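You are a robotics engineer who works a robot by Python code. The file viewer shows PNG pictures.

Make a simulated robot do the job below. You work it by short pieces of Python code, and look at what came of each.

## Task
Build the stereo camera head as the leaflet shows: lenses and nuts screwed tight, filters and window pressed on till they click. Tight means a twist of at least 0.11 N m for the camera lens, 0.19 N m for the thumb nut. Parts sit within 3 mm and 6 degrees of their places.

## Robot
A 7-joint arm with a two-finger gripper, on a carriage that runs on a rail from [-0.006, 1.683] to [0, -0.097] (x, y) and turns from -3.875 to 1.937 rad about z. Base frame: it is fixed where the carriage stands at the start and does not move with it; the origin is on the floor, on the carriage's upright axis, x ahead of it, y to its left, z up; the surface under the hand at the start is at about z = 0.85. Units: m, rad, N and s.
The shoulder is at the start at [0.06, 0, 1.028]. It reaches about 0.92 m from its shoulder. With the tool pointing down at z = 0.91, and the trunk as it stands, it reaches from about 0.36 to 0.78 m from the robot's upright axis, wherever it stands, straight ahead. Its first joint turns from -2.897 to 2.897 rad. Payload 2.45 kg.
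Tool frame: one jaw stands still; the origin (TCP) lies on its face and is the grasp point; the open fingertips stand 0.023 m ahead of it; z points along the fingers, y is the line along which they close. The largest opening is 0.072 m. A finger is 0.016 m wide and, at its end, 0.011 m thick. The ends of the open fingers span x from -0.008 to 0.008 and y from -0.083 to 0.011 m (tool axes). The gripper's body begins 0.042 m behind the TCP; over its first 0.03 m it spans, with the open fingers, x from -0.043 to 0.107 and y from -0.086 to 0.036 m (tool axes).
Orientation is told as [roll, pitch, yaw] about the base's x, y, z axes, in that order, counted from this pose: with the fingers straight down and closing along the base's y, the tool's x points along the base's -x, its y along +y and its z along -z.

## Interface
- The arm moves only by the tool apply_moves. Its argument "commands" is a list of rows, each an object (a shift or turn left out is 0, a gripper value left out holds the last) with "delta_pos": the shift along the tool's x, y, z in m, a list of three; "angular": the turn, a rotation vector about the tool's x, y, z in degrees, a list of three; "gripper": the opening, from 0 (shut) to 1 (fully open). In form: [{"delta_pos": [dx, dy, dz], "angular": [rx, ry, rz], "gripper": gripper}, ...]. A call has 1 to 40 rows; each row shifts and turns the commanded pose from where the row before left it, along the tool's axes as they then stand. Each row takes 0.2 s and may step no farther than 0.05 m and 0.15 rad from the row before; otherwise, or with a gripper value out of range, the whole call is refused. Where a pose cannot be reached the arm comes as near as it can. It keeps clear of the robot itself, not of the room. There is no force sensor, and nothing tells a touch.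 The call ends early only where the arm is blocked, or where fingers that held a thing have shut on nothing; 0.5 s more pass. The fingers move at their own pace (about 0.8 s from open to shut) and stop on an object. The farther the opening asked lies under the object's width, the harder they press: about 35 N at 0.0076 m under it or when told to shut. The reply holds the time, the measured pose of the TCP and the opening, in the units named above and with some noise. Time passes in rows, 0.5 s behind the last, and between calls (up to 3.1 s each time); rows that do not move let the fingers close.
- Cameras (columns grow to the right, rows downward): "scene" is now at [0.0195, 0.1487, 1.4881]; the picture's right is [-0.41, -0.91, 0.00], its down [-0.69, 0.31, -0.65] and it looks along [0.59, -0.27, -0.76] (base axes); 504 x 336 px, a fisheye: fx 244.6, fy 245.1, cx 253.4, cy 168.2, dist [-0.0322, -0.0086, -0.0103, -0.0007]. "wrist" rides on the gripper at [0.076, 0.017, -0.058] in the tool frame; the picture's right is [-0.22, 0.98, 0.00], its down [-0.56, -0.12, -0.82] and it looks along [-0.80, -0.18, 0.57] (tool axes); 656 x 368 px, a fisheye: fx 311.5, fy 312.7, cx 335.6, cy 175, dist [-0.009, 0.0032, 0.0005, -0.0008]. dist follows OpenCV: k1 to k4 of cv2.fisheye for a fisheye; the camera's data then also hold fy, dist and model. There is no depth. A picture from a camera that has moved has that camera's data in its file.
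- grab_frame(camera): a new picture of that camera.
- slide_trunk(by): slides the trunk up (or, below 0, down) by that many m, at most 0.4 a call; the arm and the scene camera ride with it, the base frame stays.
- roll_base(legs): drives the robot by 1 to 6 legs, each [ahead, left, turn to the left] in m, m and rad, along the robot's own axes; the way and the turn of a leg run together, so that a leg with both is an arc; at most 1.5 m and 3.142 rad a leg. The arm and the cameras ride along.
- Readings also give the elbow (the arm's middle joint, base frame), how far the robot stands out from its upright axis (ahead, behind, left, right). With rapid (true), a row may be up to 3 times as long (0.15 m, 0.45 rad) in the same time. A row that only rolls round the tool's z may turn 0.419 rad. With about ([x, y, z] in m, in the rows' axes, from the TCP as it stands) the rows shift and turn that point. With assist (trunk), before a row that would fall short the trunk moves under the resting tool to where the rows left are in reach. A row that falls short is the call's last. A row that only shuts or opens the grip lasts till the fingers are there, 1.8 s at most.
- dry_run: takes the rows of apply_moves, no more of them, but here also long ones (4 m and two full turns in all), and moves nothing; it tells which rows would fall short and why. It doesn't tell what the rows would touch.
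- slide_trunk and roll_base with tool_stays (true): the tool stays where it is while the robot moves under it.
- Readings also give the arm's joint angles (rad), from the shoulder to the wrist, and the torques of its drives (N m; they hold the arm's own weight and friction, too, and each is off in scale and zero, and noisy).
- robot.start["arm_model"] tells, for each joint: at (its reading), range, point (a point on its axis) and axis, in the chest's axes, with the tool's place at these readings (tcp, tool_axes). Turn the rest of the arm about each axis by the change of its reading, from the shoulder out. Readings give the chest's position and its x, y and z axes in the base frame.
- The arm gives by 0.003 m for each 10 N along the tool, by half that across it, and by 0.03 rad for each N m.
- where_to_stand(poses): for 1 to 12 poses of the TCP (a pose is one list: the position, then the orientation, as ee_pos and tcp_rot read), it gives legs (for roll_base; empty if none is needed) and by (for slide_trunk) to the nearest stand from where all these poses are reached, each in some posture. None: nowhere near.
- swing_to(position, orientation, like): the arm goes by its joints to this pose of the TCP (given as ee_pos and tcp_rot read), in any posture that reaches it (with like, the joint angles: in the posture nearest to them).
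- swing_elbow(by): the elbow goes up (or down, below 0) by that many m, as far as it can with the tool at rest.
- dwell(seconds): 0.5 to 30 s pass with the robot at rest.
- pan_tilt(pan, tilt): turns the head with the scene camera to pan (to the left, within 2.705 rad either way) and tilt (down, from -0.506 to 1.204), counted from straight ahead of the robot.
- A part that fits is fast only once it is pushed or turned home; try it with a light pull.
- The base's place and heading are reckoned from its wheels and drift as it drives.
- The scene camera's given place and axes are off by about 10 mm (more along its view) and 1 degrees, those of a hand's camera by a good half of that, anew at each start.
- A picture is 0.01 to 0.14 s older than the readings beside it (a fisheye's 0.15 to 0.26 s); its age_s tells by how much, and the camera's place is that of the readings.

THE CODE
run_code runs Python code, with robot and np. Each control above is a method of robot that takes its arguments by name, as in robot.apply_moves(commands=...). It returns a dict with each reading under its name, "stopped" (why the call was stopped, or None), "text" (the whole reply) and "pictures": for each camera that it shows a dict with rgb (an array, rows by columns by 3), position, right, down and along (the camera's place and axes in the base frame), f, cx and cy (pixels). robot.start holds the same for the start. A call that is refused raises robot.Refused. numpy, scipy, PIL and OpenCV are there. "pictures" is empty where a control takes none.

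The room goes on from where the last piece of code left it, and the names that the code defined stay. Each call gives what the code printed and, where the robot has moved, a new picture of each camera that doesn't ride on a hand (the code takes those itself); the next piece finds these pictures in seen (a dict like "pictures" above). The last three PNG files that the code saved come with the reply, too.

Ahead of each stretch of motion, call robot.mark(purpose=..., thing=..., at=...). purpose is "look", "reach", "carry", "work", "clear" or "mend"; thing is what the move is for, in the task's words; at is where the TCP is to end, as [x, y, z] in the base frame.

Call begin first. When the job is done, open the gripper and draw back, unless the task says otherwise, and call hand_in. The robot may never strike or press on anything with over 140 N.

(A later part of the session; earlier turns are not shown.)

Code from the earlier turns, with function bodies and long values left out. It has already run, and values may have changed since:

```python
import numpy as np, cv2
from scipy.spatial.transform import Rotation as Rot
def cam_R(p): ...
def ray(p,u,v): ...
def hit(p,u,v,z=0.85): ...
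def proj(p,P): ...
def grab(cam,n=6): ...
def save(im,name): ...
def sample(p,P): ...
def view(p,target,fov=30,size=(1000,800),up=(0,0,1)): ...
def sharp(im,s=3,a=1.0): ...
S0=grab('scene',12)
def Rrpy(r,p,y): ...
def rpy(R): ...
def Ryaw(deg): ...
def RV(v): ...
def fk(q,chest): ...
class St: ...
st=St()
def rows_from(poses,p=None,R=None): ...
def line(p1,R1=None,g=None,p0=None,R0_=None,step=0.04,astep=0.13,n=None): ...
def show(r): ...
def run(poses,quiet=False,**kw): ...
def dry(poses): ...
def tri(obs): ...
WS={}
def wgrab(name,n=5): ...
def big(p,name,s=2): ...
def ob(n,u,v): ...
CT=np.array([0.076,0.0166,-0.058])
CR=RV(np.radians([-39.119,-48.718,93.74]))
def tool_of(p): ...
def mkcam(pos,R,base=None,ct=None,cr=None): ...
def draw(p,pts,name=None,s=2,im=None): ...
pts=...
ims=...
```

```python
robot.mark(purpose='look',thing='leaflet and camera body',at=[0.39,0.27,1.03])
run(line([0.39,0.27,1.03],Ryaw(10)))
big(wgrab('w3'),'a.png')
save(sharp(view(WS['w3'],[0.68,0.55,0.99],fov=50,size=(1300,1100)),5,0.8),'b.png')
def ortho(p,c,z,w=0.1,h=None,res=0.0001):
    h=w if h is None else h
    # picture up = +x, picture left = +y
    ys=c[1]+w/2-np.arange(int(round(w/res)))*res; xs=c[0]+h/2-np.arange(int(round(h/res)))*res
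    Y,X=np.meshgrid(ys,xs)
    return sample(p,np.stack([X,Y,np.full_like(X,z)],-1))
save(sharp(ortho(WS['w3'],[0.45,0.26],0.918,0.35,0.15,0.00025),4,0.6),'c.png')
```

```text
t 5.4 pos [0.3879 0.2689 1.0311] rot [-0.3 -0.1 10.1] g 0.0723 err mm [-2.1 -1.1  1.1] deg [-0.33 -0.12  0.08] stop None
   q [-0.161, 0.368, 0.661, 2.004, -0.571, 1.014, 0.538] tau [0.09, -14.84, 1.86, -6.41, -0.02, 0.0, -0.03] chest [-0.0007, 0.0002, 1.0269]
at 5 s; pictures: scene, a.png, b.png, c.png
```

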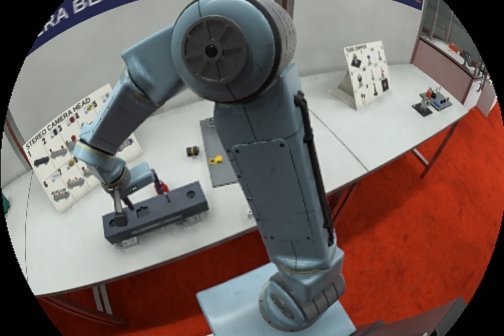

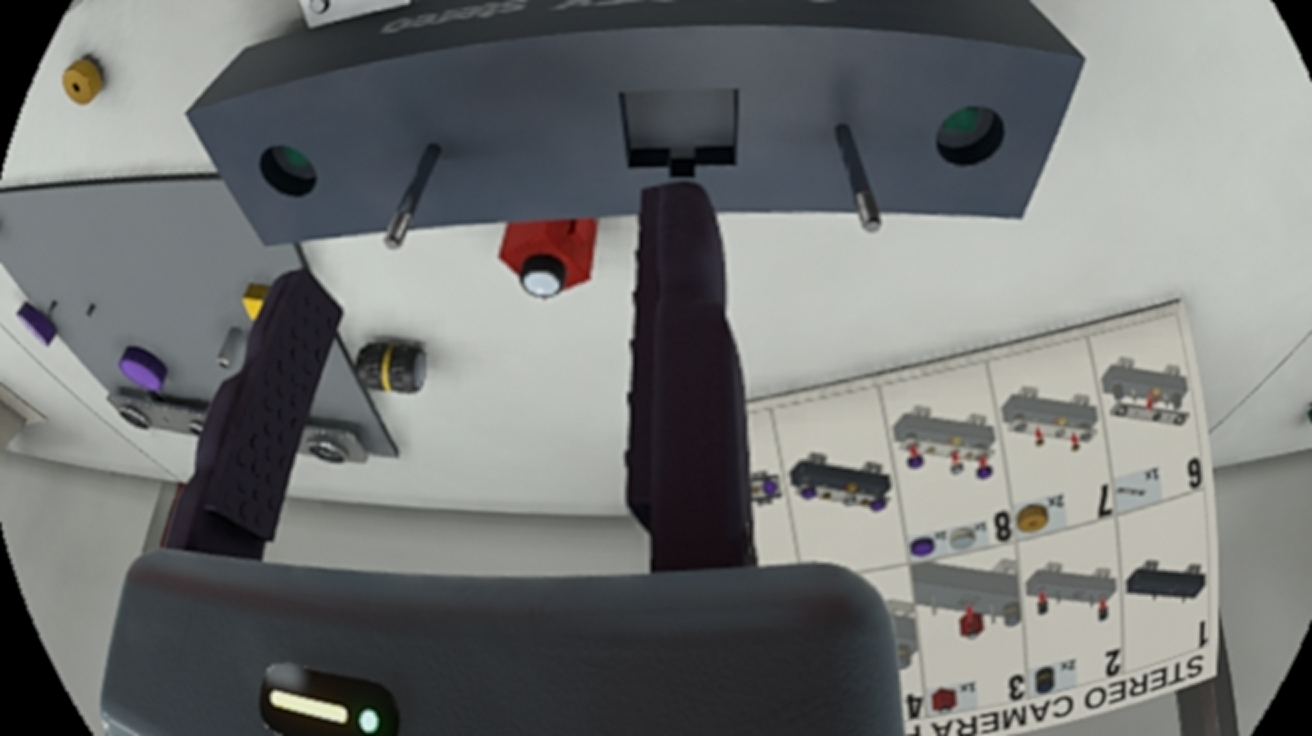

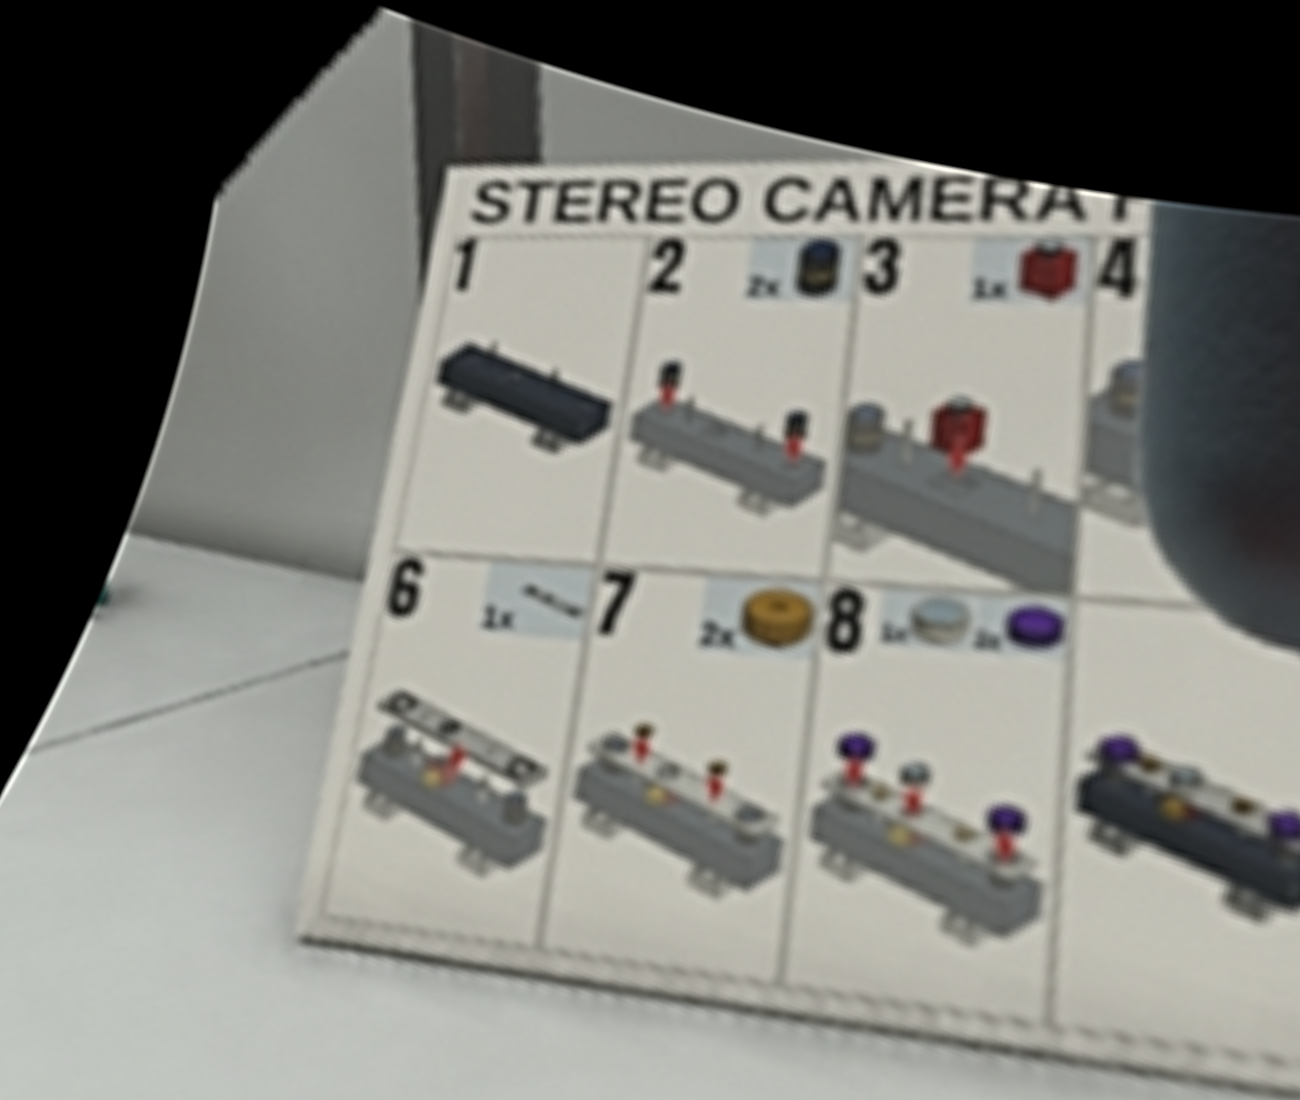

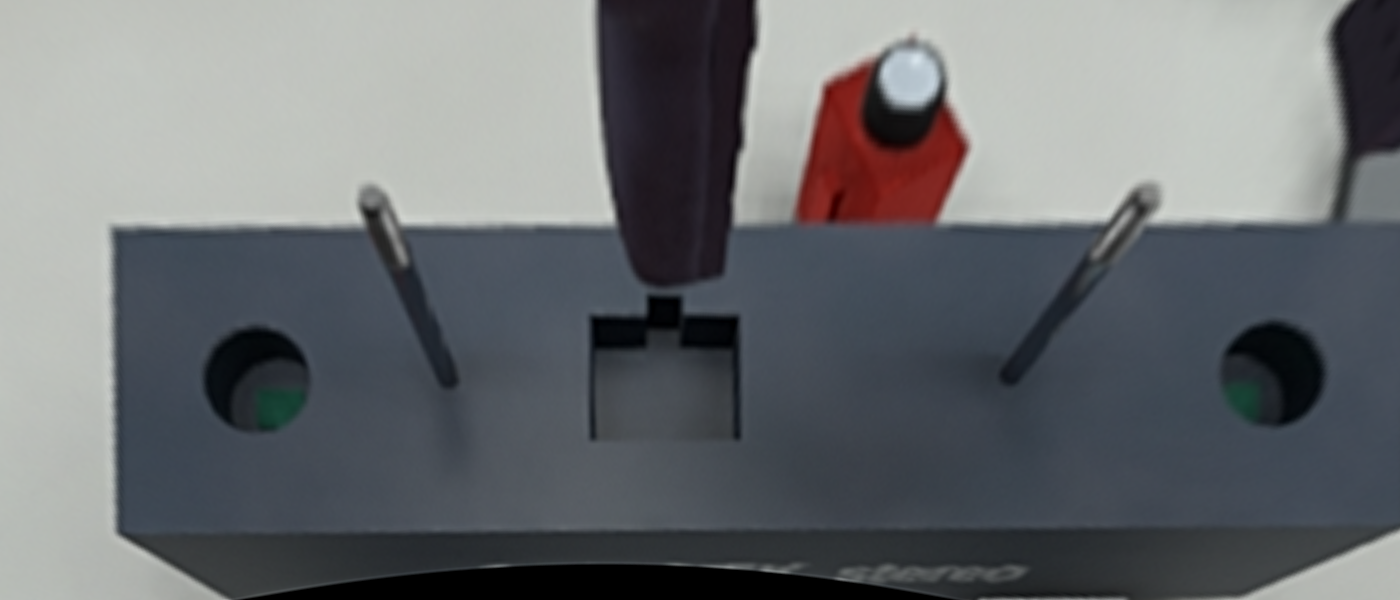

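```python
def crop(p,u,v,r=30,s=8,pts=None,grid=True,gain=1,rv=None):
    rv=r if rv is None else rv
    u0=int(round(u))-r; v0=int(round(v))-rv
    X,Y=np.meshgrid(u0+np.arange(2*r*s)/s,v0+np.arange(2*rv*s)/s)
    im=cv2.remap(p['rgb'].astype(np.float32),X.astype(np.float32),Y.astype(np.float32),cv2.INTER_CUBIC)
    im=sharp(im,s*0.8,0.5)
    if gain!=1: im=255*(np.clip(im,0,255)/255)**(1/gain)
    im=np.ascontiguousarray(np.clip(im,0,255).astype(np.uint8))
    if grid:
        g=5 if r<=16 else (10 if r<70 else 20)
        for a in range((u0//g+1)*g,u0+2*r,g):
            cv2.line(im,((a-u0)*s,0),((a-u0)*s,6),(0,255,255),1); cv2.putText(im,str(a),((a-u0)*s-12,18),0,0.38,(0,255,255),1)
        for a in range((v0//g+1)*g,v0+2*rv,g):
            cv2.line(im,(0,(a-v0)*s),(6,(a-v0)*s),(0,255,255),1); cv2.putText(im,str(a),(8,(a-v0)*s+4),0,0.38,(0,255,255),1)
    for P in (pts or []):
        P=np.asarray(P,float)
        uv=((proj(p,P) if P.shape[-1]==3 else P)-[u0,v0])*s
        if uv.ndim==1: cv2.drawMarker(im,tuple(int(round(x)) for x in uv),(0,255,0),cv2.MARKER_CROSS,9,1)
        else: cv2.polylines(im,[np.round(uv*16).astype(np.int32)],False,(0,255,0),1,cv2.LINE_AA,4)
    return im
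def tile(ims,nc):
    ims=list(ims)
    while len(ims)%nc: ims.append(np.zeros_like(ims[0]))
    return np.vstack([np.hstack(ims[i:i+nc]) for i in range(0,len(ims),nc)])
def fingers(g=0.0723):
    L=[]
    for y0,y1 in [(0,0.011),(-g,-g-0.011)]:
        L.append([[.008,y0,.023],[.008,y1,.023],[-.008,y1,.023],[-.008,y0,.023],[.008,y0,.023]])
        L.append([[.008,y0,z] for z in np.linspace(.023,-.03,10)]); L.append([[-.008,y0,z] for z in np.linspace(.023,-.03,10)])
    return L
pc=mkcam([0,0,0],np.eye(3),WS['w1'])
save(crop(pc,240,190,r=170,rv=110,s=4,pts=fingers()+[[0,0,0]],gain=1.8),'a.png')
save(crop(mkcam([0,0,0],np.eye(3),WS['w2']),240,190,r=170,rv=110,s=4,gain=2.2),'b.png')
```

```text
at 5 s; pictures: a.png, b.png
```

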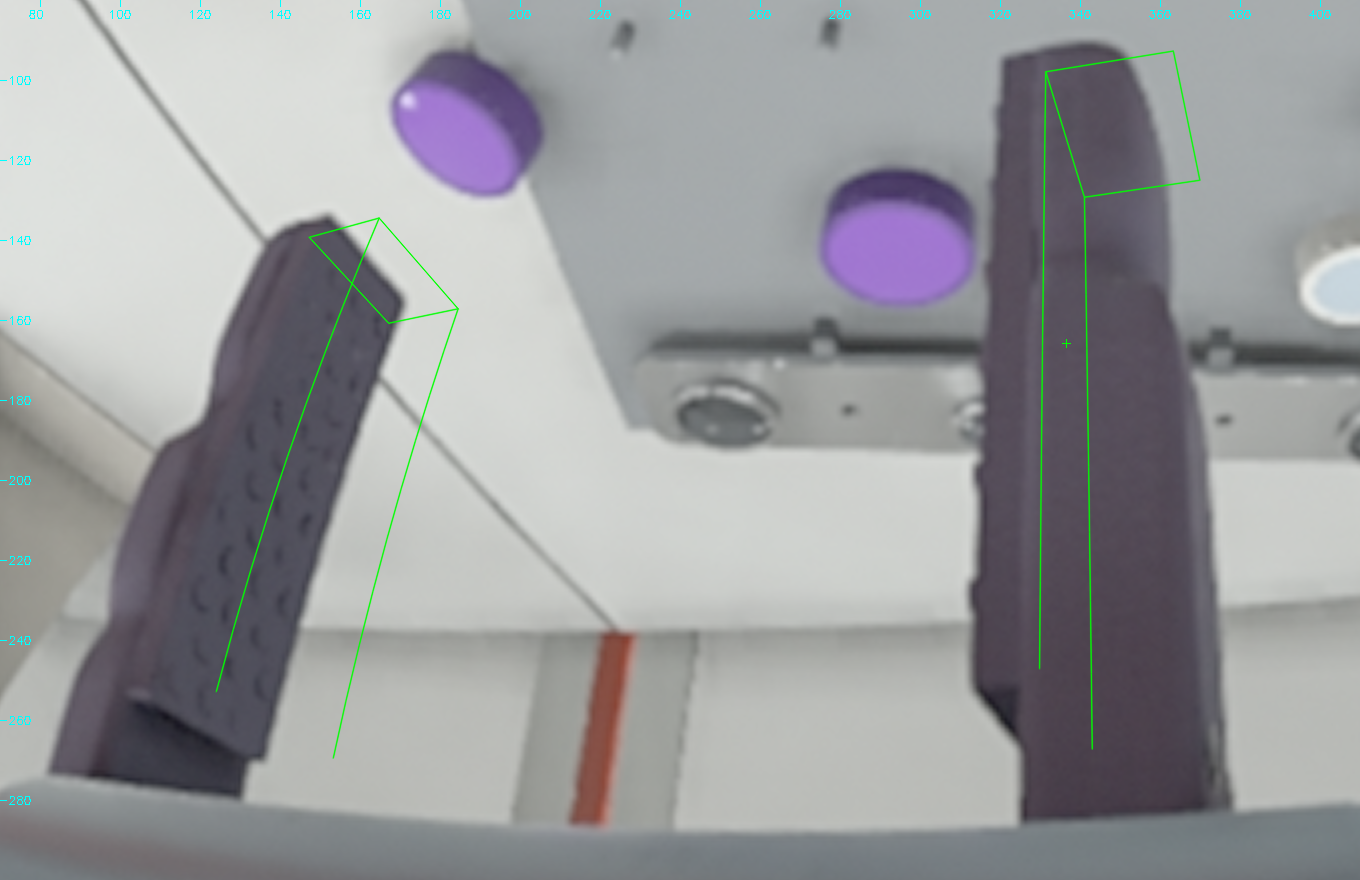

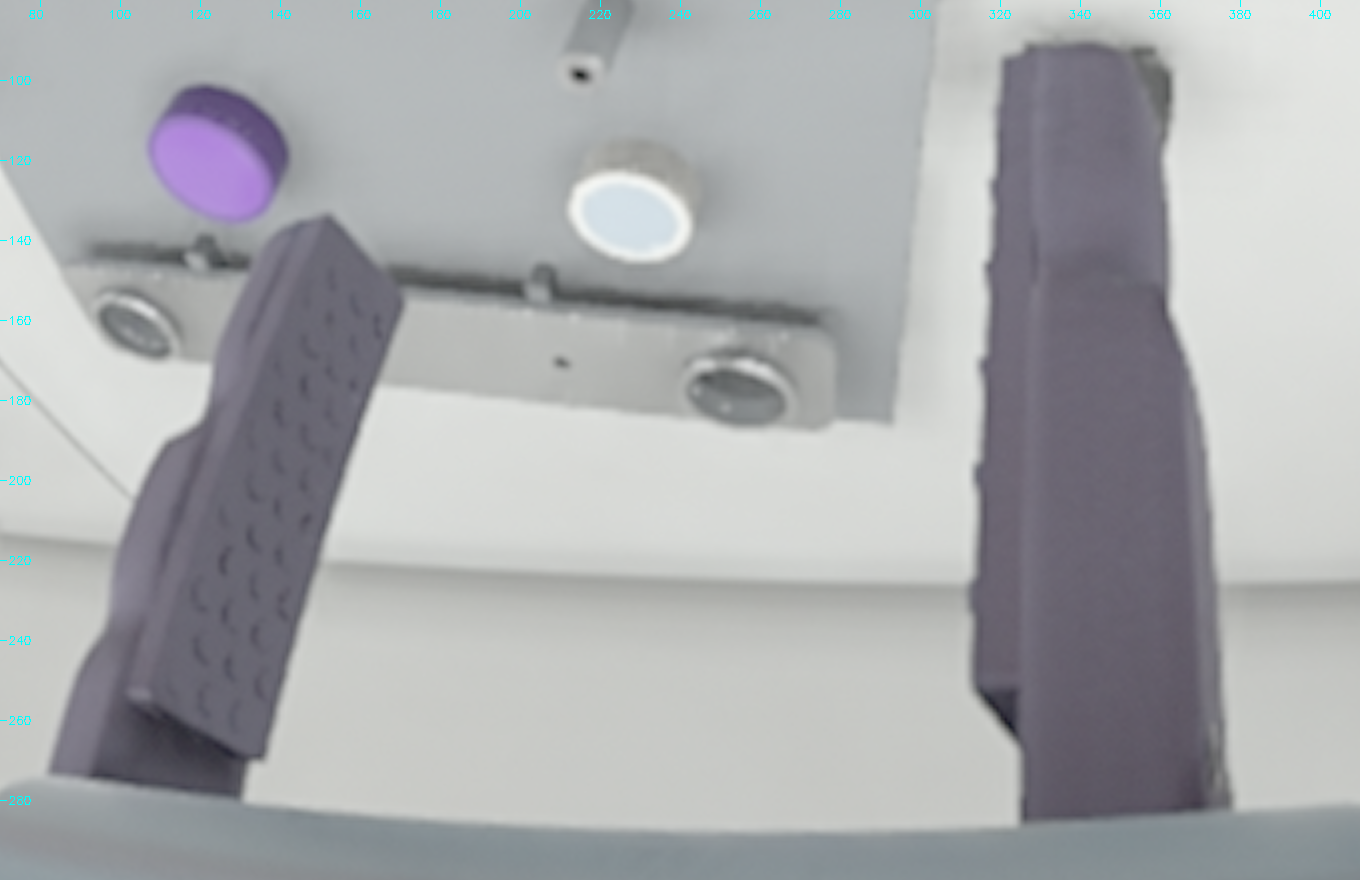

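```python
from scipy.optimize import least_squares
for n,p in WS.items():
    if 'T' not in p: p['T']=tool_of(p)
cal=np.zeros(6)
def C(n,c=None):
    c=cal if c is None else c
    p=WS[n]; return mkcam(*p['T'],p,CT+c[:3],RV(c[3:6])@CR)
def CTool(n='w1',c=None):
    c=cal if c is None else c
    return mkcam(np.zeros(3),np.eye(3),WS[n],CT+c[:3],RV(c[3:6])@CR)
def wgrab(name,n=5):
    p=grab('wrist',n); p['tcp']=np.array(st.last['ee_pos']); p['R']=Rrpy(*st.last['tcp_rot']); p['cmd']=(st.p.copy(),st.R.copy()); p['q']=st.last['joint angles']; p['chest']=st.last['chest position']; p['g']=st.last['grip_width']; p['T']=tool_of(p); WS[name]=p; return C(name)
def patch(p,X,nrm,half,res):
    nrm=np.array(nrm,float); nrm/=np.linalg.norm(nrm)
    a=np.cross(nrm,[1,0,0] if abs(nrm[2])>0.9 else [0,0,1]); a/=np.linalg.norm(a); b=np.cross(nrm,a)
    n=int(round(half/res)); g=np.arange(-n,n+1)*res; A,B=np.meshgrid(g,g)
    return sample(p,X+A[...,None]*a+B[...,None]*b).mean(-1),a,b
def match(ref,oth,X,nrm,half,search=0.005,res=0.0002):
    T,a,b=patch(C(ref),X,nrm,half,res); I,_,_=patch(C(oth),X,nrm,half+search,res)
    m=cv2.matchTemplate(I,T,cv2.TM_CCOEFF_NORMED); j,i=np.unravel_index(m.argmax(),m.shape); n=(m.shape[0]-1)/2
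    return proj(C(oth),X+(i-n)*res*a+(j-n)*res*b),m.max()
OBS={}; PT={}
LN=np.cross(np.array([0.8701,0.2974,1.1232])-[0.7339,0.2463,0.8607],[-0.351,0.936,0]); LN/=np.linalg.norm(LN)
UP=[0,0,1]
F=dict(
 win=(UP,0.014,dict(w2=(457,269),w1=(820,303),w0=(1011,244))),
 red=(UP,0.009,dict(w2=(1020,76),w1=(1268,152),w0=(1286,132),w3=(541,283))),
 nutB=(UP,0.008,dict(w1=(384,24),w0=(783,43))),
 qr=(UP,0.008,dict(w2=(577,104),w1=(968,164))),
 sp=(UP,0.005,dict(w2=(431,198),w1=(845,243),w0=(1038,202))),
 ph1=(UP,0.008,dict(w2=(421,341),w1=(752,370),w0=(956,299))),
 ph2=(UP,0.008,dict(w1=(565,365),w0=(827,300))),
 hR=(UP,0.018,dict(w3=(288,170),w0=(1277,52))),
 f1=(UP,0.022,dict(w1=(589,286),w2=(247,243),w0=(865,236),w3=(141,373))),
 l1=(LN,0.035,dict(w2=(1018,388),w1=(1216,368),w0=(1264,290))),
 l2=(LN,0.03,dict(w2=(1118,368),w3=(840,480),w1=(1283,348))),
 l3=(LN,0.035,dict(w3=(945,440),w2=(1198,330))),
 l4=(LN,0.035,dict(w3=(1050,418),w2=(1272,310))),
 l5=(LN,0.03,dict(w3=(1002,526),w2=(1247,412))),
 l6=(LN,0.03,dict(w3=(971,622),w2=(1224,510))),
 l7=(LN,0.025,dict(w3=(1044,680),w2=(1276,564))),
 l8=(LN,0.025,dict(w2=(1087,632),w1=(1271,561))),
 l9=(LN,0.03,dict(w2=(1042,556),w1=(1238,502),w0=(1290,391))),
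)
for k,(nr,h,o) in F.items():
    X,_=tri([(C(n),u/2-.25,v/2-.25) for n,(u,v) in o.items()]); ref=list(o)[0]
    PT[k]=X; OBS[k]={ref:proj(C(ref),X)}; sc=[]
    for n in list(o)[1:]:
        uv,s=match(ref,n,X,nr,h); sc.append(round(float(s),2))
        if s>0.7: OBS[k][n]=uv
    print(k,X,sc)
cs=[('w0',1157,50),('w1',1055,11),('w1',1189,65),('w3',186,113),('w0',1240,89),('w2',587,372),('w3',399,455),('w1',1136,13),('w0',1206,52),('w3',265,245),('w2',1203,17),('w3',394,241)]
save(tile([crop(WS[n],u/2,v/2,r=14,s=11,gain=1.5) for n,u,v in cs],4),'a.png')
save(tile([crop(WS[n],u,v,r=14,s=12,gain=1.5) for n,u,v in [('w1',322,95),('w1',152,134),('w1',170,154),('w1',134,268),('w1',314,250),('w2',104,254)]],3),'b.png')
```

```text
win [ 0.6746 -0.0716  0.8743] [0.97, 0.88]
red [0.5207 0.203  0.9038] [0.93, 0.9, 0.83]
nutB [ 0.4435 -0.273   0.8729] [0.97]
qr [0.5743 0.013  0.8597] [0.9]
sp [ 0.6058 -0.0636  0.8887] [0.96, 0.95]
ph1 [ 0.7463 -0.1196  0.876 ] [0.94, 0.94]
ph2 [ 0.718  -0.2563  0.8781] [0.97]
hR [0.4271 0.122  0.9225] [0.74]
f1 [ 0.6428 -0.219   0.8716] [0.93, 0.89, 0.86]
l1 [0.7501 0.3038 0.9145] [1.0, 0.98]
l2 [0.7183 0.3752 0.9205] [1.0, 1.0]
l3 [0.6853 0.4473 0.9097] [1.0]
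l4 [0.6548 0.5193 0.9127] [1.0]
l5 [0.7006 0.4858 0.9727] [1.0]
l6 [0.7455 0.4704 1.0306] [1.0]
l7 [0.7526 0.5294 1.0841] [0.99]
l8 [0.8308 0.371  1.0843] [0.99]
l9 [0.8114 0.329  1.0227] [1.0, 0.98]
at 5 s; pictures: a.png, b.png
```

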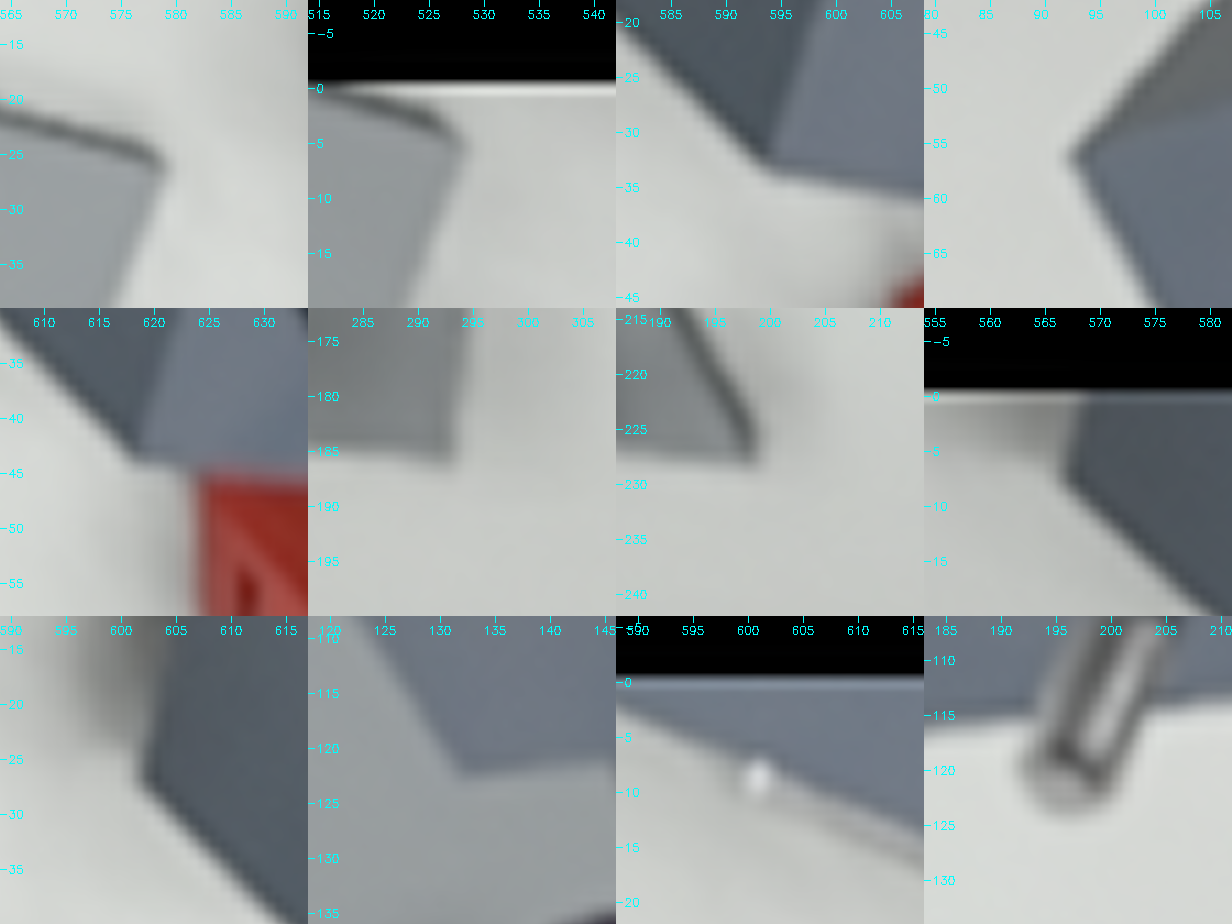

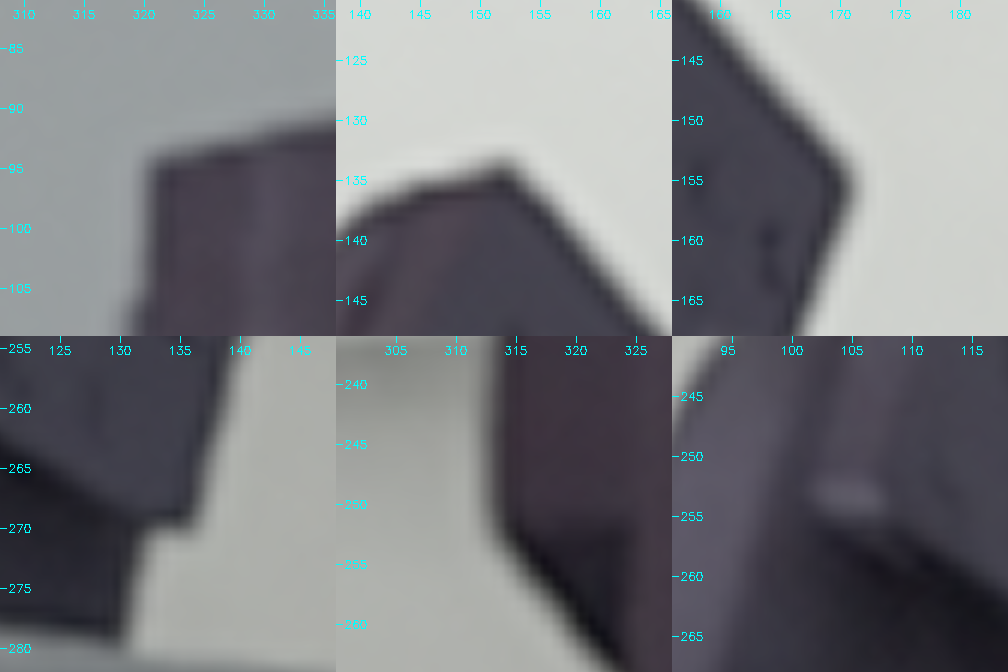

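```python
def addpt(k,o):
    OBS.setdefault(k,{}).update({n:np.array(v,float) for n,v in o.items()}); PT[k]=tri([(C(n),*v) for n,v in OBS[k].items()])[0]
addpt('mat1',dict(w0=(579.3,25.8),w1=(528.5,5)))
addpt('mat2',dict(w2=(293.3,185.7),w3=(199,228.2)))
addpt('hc',dict(w1=(593.6,33.3),w0=(618,44),w3=(132,122.4)))
FING=[((1,0),(320.3,93.9)),((1,-0.0723),(152.2,133.2)),((-1,-0.0723),(171.4,154.5))]
def ba(use_f=True,sf=0.0007,verbose=True,wv={}):
    global cal
    ks=[k for k in OBS if len(OBS[k])>1]
    def res(x):
        c=x[:6]; cams={n:C(n,c) for n in set(sum([list(OBS[k]) for k in ks],[]))}; r=[c[:3]/0.005,c[3:6]/0.012]
        for i,k in enumerate(ks):
            for n,uv in OBS[k].items(): r.append((proj(cams[n],x[9+3*i:12+3*i])-uv)/0.3*wv.get(n,1))
        hw,zt,yo=x[6:9]; r.append(np.array([(hw-0.0078)/0.0005,(zt-0.023)/sf,yo/0.0005]))
        if use_f:
            for (s,y),uv in FING: r.append((proj(CTool(c=c),[s*hw,y+(yo if y==0 else -yo),zt])-uv)/0.7)
        return np.concatenate(r)
    x0=np.concatenate([cal,[0.008,0.023,0]]+[PT[k] for k in ks])
    s=least_squares(res,x0,loss='soft_l1',x_scale=0.001)
    cov=np.linalg.inv(s.jac.T@s.jac); sd=np.sqrt(np.diag(cov))
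    cal=s.x[:6]
    print('cal mm',cal[:3]*1000,'deg',np.degrees(cal[3:]),'sd',sd[:3]*1000,np.degrees(sd[3:6]),'fing',s.x[6:9],'rms',np.sqrt(np.mean(s.fun**2)))
    for i,k in enumerate(ks):
        PT[k]=s.x[9+3*i:12+3*i]
        if verbose: print(k,PT[k],{n:(proj(C(n),PT[k])-uv).round(1).tolist() for n,uv in OBS[k].items()})
ba(False,verbose=False); ba()
```

```text
cal mm [ 9.4997 33.7486  0.0166] deg [ 0.2389  0.6135 -0.0547] sd [6.6985 5.4065 4.9988] [0.0717 0.1667 0.0989] fing [ 0.0078  0.023  -0.    ] rms 1.5239000932493918
cal mm [-2.8656  5.0374  0.0097] deg [ 0.1794 -0.0162  0.1397] sd [2.341  1.9137 2.728 ] [0.0596 0.1511 0.0809] fing [0.0076 0.023  0.0013] rms 1.720746302395017
win [ 0.6769 -0.0679  0.8739] {'w2': [-0.0, -0.2], 'w1': [0.3, 1.0], 'w0': [-0.5, -0.1]}
red [0.5231 0.2055 0.9035] {'w2': [-2.1, -0.2], 'w1': [0.7, 0.9], 'w0': [0.1, -0.2], 'w3': [0.2, 0.0]}
nutB [ 0.447  -0.2704  0.8706] {'w1': [0.0, 0.3], 'w0': [0.0, -1.4]}
qr [0.5751 0.0176 0.8609] {'w2': [0.0, -0.4], 'w1': [-0.1, 0.8]}
sp [ 0.6084 -0.06    0.8878] {'w2': [-0.0, -0.2], 'w1': [0.3, 1.4], 'w0': [-0.7, -0.3]}
ph1 [ 0.7484 -0.1162  0.8755] {'w2': [0.0, -0.5], 'w1': [0.1, 1.0], 'w0': [-0.1, -0.0]}
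ph2 [ 0.7242 -0.254   0.8765] {'w1': [0.1, 0.3], 'w0': [-0.1, -1.0]}
hR [0.4298 0.1255 0.9217] {'w3': [0.0, 0.1], 'w0': [0.0, -0.2]}
f1 [ 0.6453 -0.2146  0.8749] {'w1': [0.3, 1.7], 'w2': [-1.0, -0.3], 'w0': [-0.2, -0.3], 'w3': [0.6, 0.0]}
l1 [0.7595 0.313  0.9092] {'w2': [0.0, -0.4], 'w1': [0.2, 0.3], 'w0': [-0.2, 0.2]}
l2 [0.7212 0.3771 0.9189] {'w2': [-1.4, -0.4], 'w3': [0.1, 0.0], 'w1': [1.0, 0.4]}
l3 [0.6841 0.4496 0.912 ] {'w3': [0.1, 0.4], 'w2': [-0.1, -0.5]}
l4 [0.6569 0.523  0.9131] {'w3': [0.1, 0.4], 'w2': [-0.2, -0.5]}
l5 [0.7049 0.4909 0.9726] {'w3': [0.1, 0.5], 'w2': [-0.2, -0.5]}
l6 [0.7462 0.4739 1.0314] {'w3': [0.1, 0.6], 'w2': [-0.2, -0.5]}
l7 [0.7556 0.5341 1.0846] {'w3': [0.1, 0.6], 'w2': [-0.2, -0.5]}
l8 [0.8412 0.3812 1.0824] {'w2': [-0.1, -0.4], 'w1': [0.1, 0.8]}
l9 [0.8175 0.3358 1.0197] {'w2': [-0.1, -1.0], 'w1': [0.2, 0.2], 'w0': [0.1, 0.4]}
mat1 [0.4745 0.0495 0.8611] {'w0': [0.1, -0.1], 'w1': [-0.1, 0.1]}
mat2 [ 0.8045 -0.0027  0.8653] {'w2': [-0.1, -0.4], 'w3': [0.1, 0.8]}
hc [0.4678 0.0898 0.9212] {'w1': [0.1, 1.5], 'w0': [-0.2, -0.0], 'w3': [-0.1, -0.6]}
at 5 s; pictures: none, as the robot has not moved
```

```python
p=grab('wrist',5)
print(p['position'],WS['w3']['position'],p['along'],WS['w3']['along'])
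a=p['rgb'].mean(-1);b=WS['w3']['rgb'].mean(-1)
print(np.abs(a-b).max(),np.std(a-b))
for sl in [(slice(20,130),slice(400,560)),(slice(170,330),slice(450,600)),(slice(20,130),slice(20,250))]:
    print(cv2.phaseCorrelate(a[sl].astype(np.float64),b[sl].astype(np.float64)))
for n,p in WS.items():
    f=fk(p['q'],np.array(p['chest']))
    print(n,(p['T'][0]-p['cmd'][0])*1000,np.degrees(Rot.from_matrix(p['T'][1]@p['cmd'][1].T).as_rotvec()),'| read',(p['tcp']-p['cmd'][0])*1000,np.degrees(Rot.from_matrix(p['R']@p['cmd'][1].T).as_rotvec()),'| fk',(f[0]-p['cmd'][0])*1000,np.degrees(Rot.from_matrix(f[1]@p['cmd'][1].T).as_rotvec()))
```

```text
[0.3115 0.2718 1.0895] [0.3115 0.2718 1.0895] [ 0.8193 -0.0357 -0.5722] [ 0.8193 -0.0357 -0.5722]
6.9333344 1.5786952
((0.004390327804344452, -0.0003504660247202196), 0.9908149397211101)
((-0.00035308388488886067, 0.0006376740317932672), 0.998169605251201)
((-0.0006507227308816255, 0.0028318356351419993), 1.0074561619093447)
w0 [ 0.7999 -0.2988  1.0995] [-0.0295  0.0193  0.0098] | read [0. 0. 0.] [0. 0. 0.] | fk [-0.7673 -0.1724 -0.2318] [ 0.0868  0.0117 -0.1007]
w1 [0.9258 1.1163 0.6699] [-0.0116  0.0239 -0.0438] | read [0.6 2.3 2. ] [-0.0571 -0.005  -0.0153] | fk [-0.1408  2.3917 -0.1398] [ 0.005  -0.0189  0.1091]
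w2 [-0.5499 -0.2016  2.2444] [-0.1452  0.0415  0.281 ] | read [ 0.1 -0.5  1.9] [-0.1361  0.088   0.2614] | fk [-2.0425 -0.6319  0.7008] [-0.1612  0.1162  0.1081]
w3 [-0.6519 -1.295   1.6584] [-0.365  -0.102   0.3127] | read [-2.1 -1.1  1.1] [-0.3285 -0.1164  0.0839] | fk [-3.3051 -0.8683  0.5001] [-0.319  -0.0651  0.186 ]
at 5 s; pictures: none, as the robot has not moved
```

```python
DV={}
INTR=np.zeros(4)
def C(n,c=None,d=None,intr=None):
    c=cal if c is None else c; d=DV.get(n,np.zeros(6)) if d is None else d; intr=INTR if intr is None else intr
    p=WS[n]; q=mkcam(p['T'][0]+d[:3],RV(d[3:])@p['T'][1],p,CT+c[:3],RV(c[3:6])@CR)
    q['f']=p['f']+intr[0];q['fy']=p['fy']+intr[0]+intr[3];q['cx']=p['cx']+intr[1];q['cy']=p['cy']+intr[2]
    return q
def CTool(n='w1',c=None,intr=None):
    c=cal if c is None else c; intr=INTR if intr is None else intr; p=WS[n]
    q=mkcam(np.zeros(3),np.eye(3),p,CT+c[:3],RV(c[3:6])@CR)
    q['f']=p['f']+intr[0];q['fy']=p['fy']+intr[0]+intr[3];q['cx']=p['cx']+intr[1];q['cy']=p['cy']+intr[2]
    return q
def ba(sp=0.0005,sr=0.002,si=1e-3,use_f=True,verbose=False,commit=True,views=None):
    global cal,INTR
    O={k:{n:v for n,v in OBS[k].items() if views is None or n in views} for k in OBS}
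    ks=[k for k in O if len(O[k])>1]; ns=sorted(set(sum([list(O[k]) for k in ks],[]))); o=13+6*len(ns)
    idx={n:[i for i,k in enumerate(ks) if n in O[k]] for n in ns}; uvs={n:np.array([O[ks[i]][n] for i in idx[n]]) for n in ns}
    def res(x,pr=False):
        c=x[:6]; it=x[9:13]*1000; r=[c[:3]/0.005,c[3:6]/0.012,it/si*[1,1,1,5]]; P=x[o:].reshape(-1,3); e=[]
        for j,n in enumerate(ns):
            d=x[13+6*j:19+6*j]; r+= [d[:3]/sp,d[3:]/sr]
            ee=(proj(C(n,c,d,it),P[idx[n]])-uvs[n]).ravel(); e.append(ee); z=ee/0.25
            r.append(np.sign(z)*np.sqrt(8*(np.sqrt(1+z*z/4)-1)))
        hw,zt,yo=x[6:9]; r.append(np.array([(hw-0.0078)/0.0005,(zt-0.023)/0.0005,yo/0.0007]))
        if use_f:
            for (s,y),uv in FING: r.append((proj(CTool(c=c,intr=it),[s*hw,y+(yo if y==0 else -yo),zt])-uv)/0.7)
        if pr: print('pix rms',np.sqrt(np.mean(np.concatenate(e)**2)))
        return np.concatenate(r)
    x0=np.concatenate([cal,[0.008,0.023,0],np.zeros(4),np.zeros(6*len(ns))]+[PT[k] for k in ks])
    s=least_squares(res,x0,x_scale=0.001,max_nfev=40)
    cov=np.linalg.inv(s.jac.T@s.jac); sd=np.sqrt(np.diag(cov)); x=s.x
    print('cal mm',x[:3]*1000,'deg',np.degrees(x[3:6]),'sd',sd[:3]*1000,np.degrees(sd[3:6]),'fing',x[6:9],'intr',x[9:13]*1000,'cost',round(s.cost,1)); res(x,True)
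    for j,n in enumerate(ns):
        d=x[13+6*j:19+6*j]
        if verbose is not None: print('  ',n,(d[:3]*1000).round(2),np.degrees(d[3:]).round(2))
        if commit: DV[n]=d
    if commit:
        cal=x[:6]; INTR=x[9:13]*1000
        for i,k in enumerate(ks):
            PT[k]=x[o+3*i:o+3+3*i]
            if verbose: print(k,PT[k],{n:(proj(C(n),PT[k])-uv).round(1).tolist() for n,uv in O[k].items()})
ba(1e-6,1e-6,3,commit=False)
ba(0.0007,1e-6,commit=False)
ba(1e-6,0.003,commit=False)
ba(0.0007,0.002,3,commit=False)
ba(0.0007,0.002,verbose=True)
```

```text
cal mm [-2.8141  5.9106 -1.0823] deg [0.0665 0.0574 0.2631] sd [1.1936 0.968  1.4546] [0.1695 0.1191 0.2141] fing [0.0077 0.023  0.0018] intr [-0.9626  0.663   0.1215 -2.8042] cost 133.6
pix rms 0.4501338341717045
   w0 [-0. -0. -0.] [-0.  0. -0.]
   w1 [0. 0. 0.] [ 0. -0.  0.]
   w2 [-0. -0. -0.] [-0.  0. -0.]
   w3 [0. 0. 0.] [ 0. -0.  0.]
cal mm [-4.1897  3.6373  1.6653] deg [ 0.1135 -0.0799  0.0723] sd [1.2822 0.9861 1.4896] [0.0909 0.2303 0.1069] fing [0.0075 0.023  0.0005] intr [ 0. -0.  0. -0.] cost 28.4
pix rms 0.1599379492188372
   w0 [-0.37  0.08 -0.47] [ 0.  0. -0.]
   w1 [0.81 0.77 1.11] [-0. -0.  0.]
   w2 [ 0.22 -1.58 -0.93] [-0.  0. -0.]
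   w3 [-0.66  0.72  0.29] [ 0. -0.  0.]
cal mm [-4.2316  3.8499  0.2804] deg [-0.159   0.272   0.1816] sd [1.2424 0.9915 1.4999] [0.1323 0.2171 0.1023] fing [0.0074 0.023  0.0008] intr [-0. -0.  0. -0.] cost 27.7
pix rms 0.16869735563480268
   w0 [-0. -0. -0.] [-0.05  0.19 -0.01]
   w1 [0. 0. 0.] [ 0.06 -0.07  0.14]
   w2 [-0. -0. -0.] [-0.07  0.17 -0.24]
   w3 [-0.  0.  0.] [ 0.13 -0.25  0.01]
cal mm [-4.7493  3.4172  1.2392] deg [0.1841 0.1647 0.3441] sd [1.3607 1.0189 1.6109] [0.2453 0.302  0.2799] fing [0.0074 0.023  0.0005] intr [ 0.1265 -1.573   0.5581  0.028 ] cost 13.9
pix rms 0.09024425254157302
   w0 [-0.18 -0.03 -0.48] [ 0.02  0.02 -0.01]
   w1 [0.62 0.49 1.1 ] [-0.01  0.01  0.09]
   w2 [-0.01 -0.93 -0.69] [-0.04  0.06 -0.14]
   w3 [-0.43  0.47  0.07] [ 0.04 -0.09  0.04]
cal mm [-4.7602  3.5206  1.4323] deg [0.0338 0.1597 0.1548] sd [1.3017 1.0056 1.5415] [0.137  0.2935 0.1299] fing [0.0074 0.023  0.0005] intr [-0. -0.  0.  0.] cost 14.2
pix rms 0.0908664767125096
   w0 [-0.18  0.02 -0.5 ] [0.02 0.04 0.  ]
   w1 [0.6  0.45 1.14] [-0.03  0.01  0.09]
   w2 [ 0.02 -0.99 -0.68] [-0.04  0.06 -0.16]
   w3 [-0.44  0.52  0.04] [ 0.06 -0.09  0.04]
win [ 0.675  -0.0688  0.8735] {'w2': [-0.0, 0.1], 'w1': [0.0, -0.1], 'w0': [0.0, -0.0]}
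red [0.5244 0.2053 0.9015] {'w2': [-0.0, -0.0], 'w1': [0.1, -0.1], 'w0': [-0.1, -0.0], 'w3': [0.1, 0.1]}
nutB [ 0.4489 -0.2712  0.8689] {'w1': [0.0, 0.0], 'w0': [0.0, -0.1]}
qr [0.574  0.0162 0.862 ] {'w2': [0.0, -0.1], 'w1': [-0.0, 0.1]}
sp [ 0.6072 -0.0608  0.8875] {'w2': [-0.0, 0.0], 'w1': [0.1, 0.0], 'w0': [-0.1, -0.1]}
ph1 [ 0.7462 -0.1168  0.8746] {'w2': [0.1, -0.0], 'w1': [-0.3, -0.0], 'w0': [0.3, 0.1]}
ph2 [ 0.7269 -0.2545  0.8736] {'w1': [0.0, 0.0], 'w0': [-0.0, -0.0]}
hR [0.4309 0.1256 0.9198] {'w3': [0.0, 0.1], 'w0': [0.0, -0.1]}
f1 [ 0.6457 -0.2149  0.8719] {'w1': [0.0, 0.1], 'w2': [-0.0, -0.1], 'w0': [-0.0, -0.2], 'w3': [0.0, 0.1]}
l1 [0.7516 0.303  0.9126] {'w2': [-0.0, 0.0], 'w1': [0.1, -0.0], 'w0': [-0.1, 0.0]}
l2 [0.7242 0.3774 0.9162] {'w2': [-0.1, 0.0], 'w3': [0.0, 0.0], 'w1': [0.1, -0.0]}
l3 [0.69   0.4518 0.9074] {'w3': [0.0, 0.0], 'w2': [-0.0, -0.0]}
l4 [0.6628 0.5264 0.9087] {'w3': [-0.0, -0.0], 'w2': [0.0, 0.0]}
l5 [0.7115 0.4936 0.9687] {'w3': [0.0, 0.0], 'w2': [-0.0, -0.0]}
l6 [0.7534 0.4761 1.0281] {'w3': [-0.0, -0.0], 'w2': [0.0, 0.0]}
l7 [0.7633 0.5372 1.082 ] {'w3': [-0.0, -0.0], 'w2': [0.0, 0.0]}
l8 [0.8304 0.3679 1.0807] {'w2': [0.0, 0.1], 'w1': [-0.0, -0.1]}
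l9 [0.8099 0.3258 1.0203] {'w2': [-0.0, 0.0], 'w1': [-0.1, -0.1], 'w0': [0.1, 0.1]}
mat1 [0.4792 0.0543 0.853 ] {'w0': [-0.1, 0.1], 'w1': [0.1, -0.1]}
mat2 [ 0.8117 -0.0065  0.8578] {'w2': [-0.0, -0.1], 'w3': [0.0, 0.1]}
hc [0.4689 0.0902 0.9194] {'w1': [0.0, 0.2], 'w0': [0.0, 0.2], 'w3': [-0.1, -0.4]}
at 5 s; pictures: none, as the robot has not moved
```

```python
from scipy.ndimage import map_coordinates, gaussian_filter1d
def circ(c,r,a0=0,a1=360,n=48,R=None):
    t=np.radians(np.linspace(a0,a1,n)); P=np.stack([r*np.cos(t),r*np.sin(t),0*t],-1)
    return np.array(c)+(P if R is None else P@R.T)
def seg(a,b,n=16,m=0.08):
    t=np.linspace(m,1-m,n)[:,None]; return np.array(a)*(1-t)+np.array(b)*t
def edges(p,P,rng,pol=0,thr=2.5,chan=None):
    uv=proj(p,P); t=np.gradient(uv,axis=0); t/=np.linalg.norm(t,axis=1)[:,None]+1e-12; nr=np.stack([t[:,1],-t[:,0]],-1)
    s=np.arange(-rng-1,rng+1.01,0.1); Q=uv[:,None]+nr[:,None]*s[None,:,None]
    if '_sp' not in p or p['_sp'][0] is not p['rgb']:
        from scipy.ndimage import spline_filter
        p['_sp']=(p['rgb'],[spline_filter(p['rgb'][...,c].astype(float),3) for c in range(3)])
    I=np.stack([map_coordinates(p['_sp'][1][c],[Q[...,1],Q[...,0]],order=3,prefilter=False,mode='nearest') for c in range(3)],-1)
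    G=gaussian_filter1d(I,5,axis=1,order=1)*10
    g=(G@np.array(chan) if chan is not None else G.mean(-1))
    g=g*pol if pol else (np.abs(g) if chan is not None else np.sqrt((G**2).mean(-1)))
    g=g[:,10:-10]; s=s[10:-10]; i=(g*(1-0.3*(s/rng)**2)).argmax(1)
    for k in range(len(i)):
        lo=max(i[k]-5,0); i[k]=lo+g[k,lo:i[k]+6].argmax()
    m=g[np.arange(len(i)),i]; H,W=p['rgb'].shape[:2]
    ok=(m>thr)&(i>0)&(i<len(s)-1)&(uv[:,0]>2)&(uv[:,0]<W-3)&(uv[:,1]>2)&(uv[:,1]<H-3)
    if p.get('mask') is not None:
        ok&=~p['mask'][np.clip(uv[:,1].round().astype(int),0,H-1),np.clip(uv[:,0].round().astype(int),0,W-1)]
    return uv+nr*s[i][:,None],nr,ok
def efit(cams,model,x0,sig=None,rngs=(5,3,2,1.5),pr=True,thr=2.5):
    # model(x,cam) -> list of polylines (or (polyline,opts))
    x0=np.array(x0,float); x=x0.copy()
    def M(x,p): return [(m if isinstance(m,tuple) else (m,{})) for m in model(x,p)]
    for rng in rngs:
        E=[[edges(p,P,rng,**{'thr':thr,**o}) for P,o in M(x,p)] for p in cams]
        def res(x):
            r=[]
            for p,Ep in zip(cams,E):
                for (P,o),(e,nr,ok) in zip(M(x,p),Ep):
                    z=((proj(p,P)-e)*nr).sum(1)[ok]/0.3; r.append(np.sign(z)*np.sqrt(2*np.log1p(z*z/2)) if rng<3 else np.sign(z)*np.sqrt(2*(np.sqrt(1+z*z)-1)))
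            if sig is not None: r.append((x-x0)/np.array(sig))
            return np.concatenate(r)
        s=least_squares(res,x,x_scale=0.001,max_nfev=30); x=s.x
    sd=np.sqrt(np.diag(np.linalg.pinv(s.jac.T@s.jac)))
    if pr: print('fit',x,'sd*1e3',(sd*1000).round(2),'n',len(s.fun),'rms',round(np.sqrt(np.mean(s.fun**2))*0.3,2))
    efit.E=E
    return x
def plines(L): return [(m[0] if isinstance(m,tuple) else m) for m in L]
def sil(c0,c1,r,p,n=10):
    c0=np.array(c0,float);c1=np.array(c1,float); a=(c1-c0)/np.linalg.norm(c1-c0); v=p['position']-c0; v=v-a*(v@a); d=np.linalg.norm(v); v/=d; w=np.cross(a,v)
    return [seg(c0+o,c1+o,n) for o in [r*(v*r/d+s*w*np.sqrt(1-(r/d)**2)) for s in (1,-1)]]
ZH=0.9195
p3=C('w3')
for k,(u,v) in dict(c1=(186,113),c2=(265,245),c3=(1022,217),c4=(1085,58),hR=(288,170),hL=(970,135),sR=(434,149),sL=(842,131),p1=(619,92),p2=(739,89),p3=(736,164),p4=(628,167),n1=(669,176),n2=(696,176)).items(): print(k,hit(p3,u/2-.25,v/2-.25,ZH))
```

```text
c1 [0.3956 0.091  0.9195]
c2 [0.4691 0.0905 0.9195]
c3 [0.4681 0.409  0.9195]
c4 [0.3938 0.408  0.9195]
hR [0.4318 0.1251 0.9195]
hL [0.4308 0.3732 0.9195]
sR [0.4324 0.1888 0.9195]
sL [0.4323 0.3267 0.9195]
p1 [0.4165 0.2551 0.9195]
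p2 [0.4167 0.2921 0.9195]
p3 [0.4467 0.2919 0.9195]
p4 [0.4468 0.2552 0.9195]
n1 [0.4514 0.269  0.9195]
n2 [0.4517 0.2783 0.9195]
at 5 s; pictures: none, as the robot has not moved
```

```python
def Rz(a): return RV([0,0,a])
def hmodel(x,p,z=ZH):
    cx,cy,a,L,Wd,b,rh,s,hs,rs,py,pw,pl,dh,dp=x
    T=lambda P:np.array(P,float)@Rz(a).T+[cx,cy,z]
    M=[T(circ([0,b,0],rh)),T(circ([0,-b,0],rh))]
    M+=[T(seg([Wd,-L,0],[Wd,-.04,0])),T(seg([Wd,.05,0],[Wd,L,0])),T(seg([-Wd,-L,0],[-Wd,L,0],30)),T(seg([Wd,L,0],[-Wd,L,0])),T(seg([Wd,-L,0],[-Wd,-L,0]))]
    c=[[pw,py+pl,0],[pw,py-pl,0],[-pw,py-pl,0],[-pw,py+pl,0]]
    M+=[T(seg(c[i],c[(i+1)%4])) for i in range(4)]
    for sg in (1,-1):
        M+=sil(T([0,sg*s,0]),T([0,sg*s,hs]),rs,p,20)+[T(circ([0,sg*s,hs],rs,-60+sg*30,60+sg*30,8))]
        M+=[T(circ([0,sg*b,-dh],rh,-30+sg*45,30+sg*45,10))]
    M+=[T(seg([pw,py+pl,-dp],[pw,py+.006,-dp],8)),T(seg([pw,py-pl,-dp],[pw,py-.006,-dp],8))]
    return M
for z in [0.958,0.961,0.964]: print(hit(p3,393/2-.25,241/2-.25,z),hit(p3,871/2-.25,224/2-.25,z))
HX=efit([p3],hmodel,[0.4315,0.2492,0.003,0.159,0.037,0.124,0.013,0.068,0.042,0.0027,0.0244,0.015,0.0184,0.012,0.01])
save(draw(p3,{str(i):P for i,P in enumerate(hmodel(HX,p3))},s=3)[:450,240:1700],'a.png')
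```

```text
[0.4383 0.1836 0.958 ] [0.4383 0.3291 0.958 ]
[0.4355 0.1857 0.961 ] [0.4355 0.3279 0.961 ]
[0.4326 0.1879 0.964 ] [0.4327 0.3267 0.964 ]
fit [0.4318 0.249  0.0036 0.1594 0.0374 0.1245 0.0128 0.0695 0.0359 0.0048
 0.0244 0.0153 0.0185 0.0108 0.011 ] sd*1e3 [0.03 0.04 0.25 0.07 0.04 0.05 0.03 0.06 0.14 0.06 0.05 0.05 0.04 0.1
 0.13] n 331 rms 0.23
at 5 s; pictures: a.png
```

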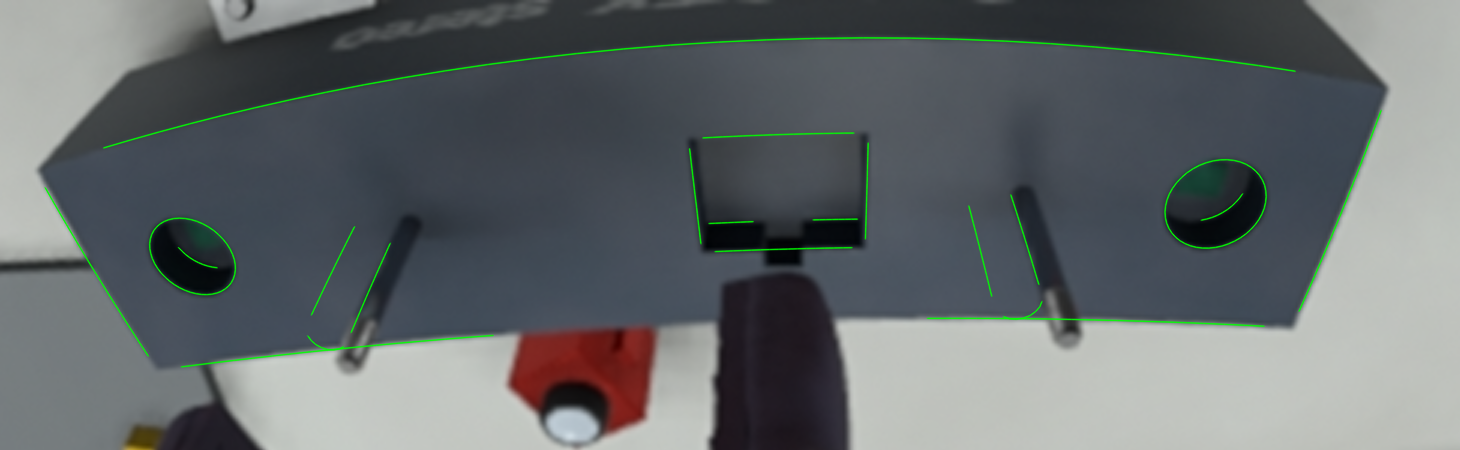

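```python
def hmodel(x,p,z=ZH):
    cx,cy,a,L,Wd,b,rh,s1,s2,hs,rs,py,pw,pl,dh,dp=x
    T=lambda P:np.array(P,float)@Rz(a).T+[cx,cy,z]
    M=[T(circ([0,b,0],rh)),T(circ([0,-b,0],rh))]
    M+=[T(seg([Wd,-L,0],[Wd,-.04,0])),T(seg([Wd,.05,0],[Wd,L,0])),T(seg([-Wd,-L,0],[-Wd,L,0],30)),T(seg([Wd,L,0],[-Wd,L,0])),T(seg([Wd,-L,0],[-Wd,-L,0]))]
    c=[[pw,py+pl,0],[pw,py-pl,0],[-pw,py-pl,0],[-pw,py+pl,0]]
    M+=[T(seg(c[i],c[(i+1)%4])) for i in range(4)]
    for sg,s in ((1,s1),(-1,s2)):
        M+=sil(T([0,s,0]),T([0,s,hs]),rs,p,20)+[T(circ([0,s,hs],rs,-60+sg*30,60+sg*30,8))]
        M+=[T(circ([0,sg*b,-dh],rh,-30+sg*45,30+sg*45,10))]
    M+=[T(seg([pw,py+pl,-dp],[pw,py+.006,-dp],8)),T(seg([pw,py-pl,-dp],[pw,py-.006,-dp],8))]
    return M
HX=efit([p3],hmodel,[0.4318,0.249,0.003,0.1594,0.0374,0.1245,0.0128,0.0775,-0.061,0.0445,0.0023,0.0244,0.0153,0.0185,0.011,0.011],rngs=(3,2,1.5))
# scene camera correction
SP=[(PT['win'],(675,398)),(PT['red'],(479,549)),(PT['nutB'],(912,473)),(PT['qr'],(637,484)),(PT['hR'],(572,582)),(PT['f1'],(792,381)),(PT['mat1'],(639,560)),(PT['mat2'],(600,361)),(PT['hc'],(597,542)),([0.3956,0.091,ZH],(621,600)),([0.4681,0.409,ZH],(305,648)),([0.3938,0.408,ZH],(312,708)),([0.4308,0.3732,ZH],(337,668)),(PT['l1'],(374,434)),(PT['l2'],(320,466))]
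def scam(p,x):
    q=dict(p); R=cam_R(p); q['position']=p['position']+R@x[:3]; q['right'],q['down'],q['along']=(R@RV(x[3:])).T; q['rgb']=p['rgb'].astype(np.float32); return q
f=lambda x:np.concatenate([proj(scam(S0,x),P)-(np.array(uv)/3-.33) for P,uv in SP]+[x[:3]/0.03])
s=least_squares(f,np.zeros(6),loss='soft_l1'); scal=s.x; print(scal[:3],np.degrees(scal[3:]),s.fun.round(1))
S=scam(S0,scal)
print('lens top',[hit(S,945/3-.33,526/3-.33,z) for z in (0.89,0.895,0.9)])
print('nutA',tri([(S,759/3-.33,594/3-.33),(p3,76/2-.25,87/2-.25)]))
save(tile([crop(S,314,178,r=16,s=14,gain=1.5),crop(C('w1'),509,124,r=28,s=8,gain=1.8),crop(p3,195,183,r=28,s=8,gain=1.8),crop(C('w0'),566,102,r=16,s=14,gain=1.8),crop(p3,485,67,r=28,s=8,gain=2.2),crop(p3,430,90,r=32,s=7,gain=1.8)],3),'a.png')
```

```text
fit [ 0.4318  0.249   0.0036  0.1594  0.0374  0.1245  0.0128  0.0774 -0.0604
  0.0461  0.0026  0.0245  0.0153  0.0185  0.0108  0.011 ] sd*1e3 [0.03 0.04 0.25 0.07 0.04 0.05 0.03 0.05 0.07 0.09 0.03 0.05 0.05 0.04
 0.1  0.13] n 374 rms 0.22
[0.0076 0.0042 0.0187] [-0.3216  1.6158  0.5945] [ 0.1  0.4  0.   0.   0.8  0.   0.4 -0.5  0.4  0.2 -0.1  0.2 -1.2  0.3
 -0.7  0.3 -0.2 -0.4 -0.3 -0.2 -0.1 -0.4  0.3  1.   0.4 -0.1 -0.2 -0.4
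  0.3 -0.1  0.3  0.1  0.6]
lens top [array([ 0.3572, -0.2452,  0.89  ]), array([ 0.3543, -0.2419,  0.895 ]), array([ 0.3515, -0.2386,  0.9   ])]
nutA (array([ 0.3827, -0.0426,  0.8629]), [array([-0. , -0.2]), array([ 0. , -0.6])])
at 5 s; pictures: a.png
```

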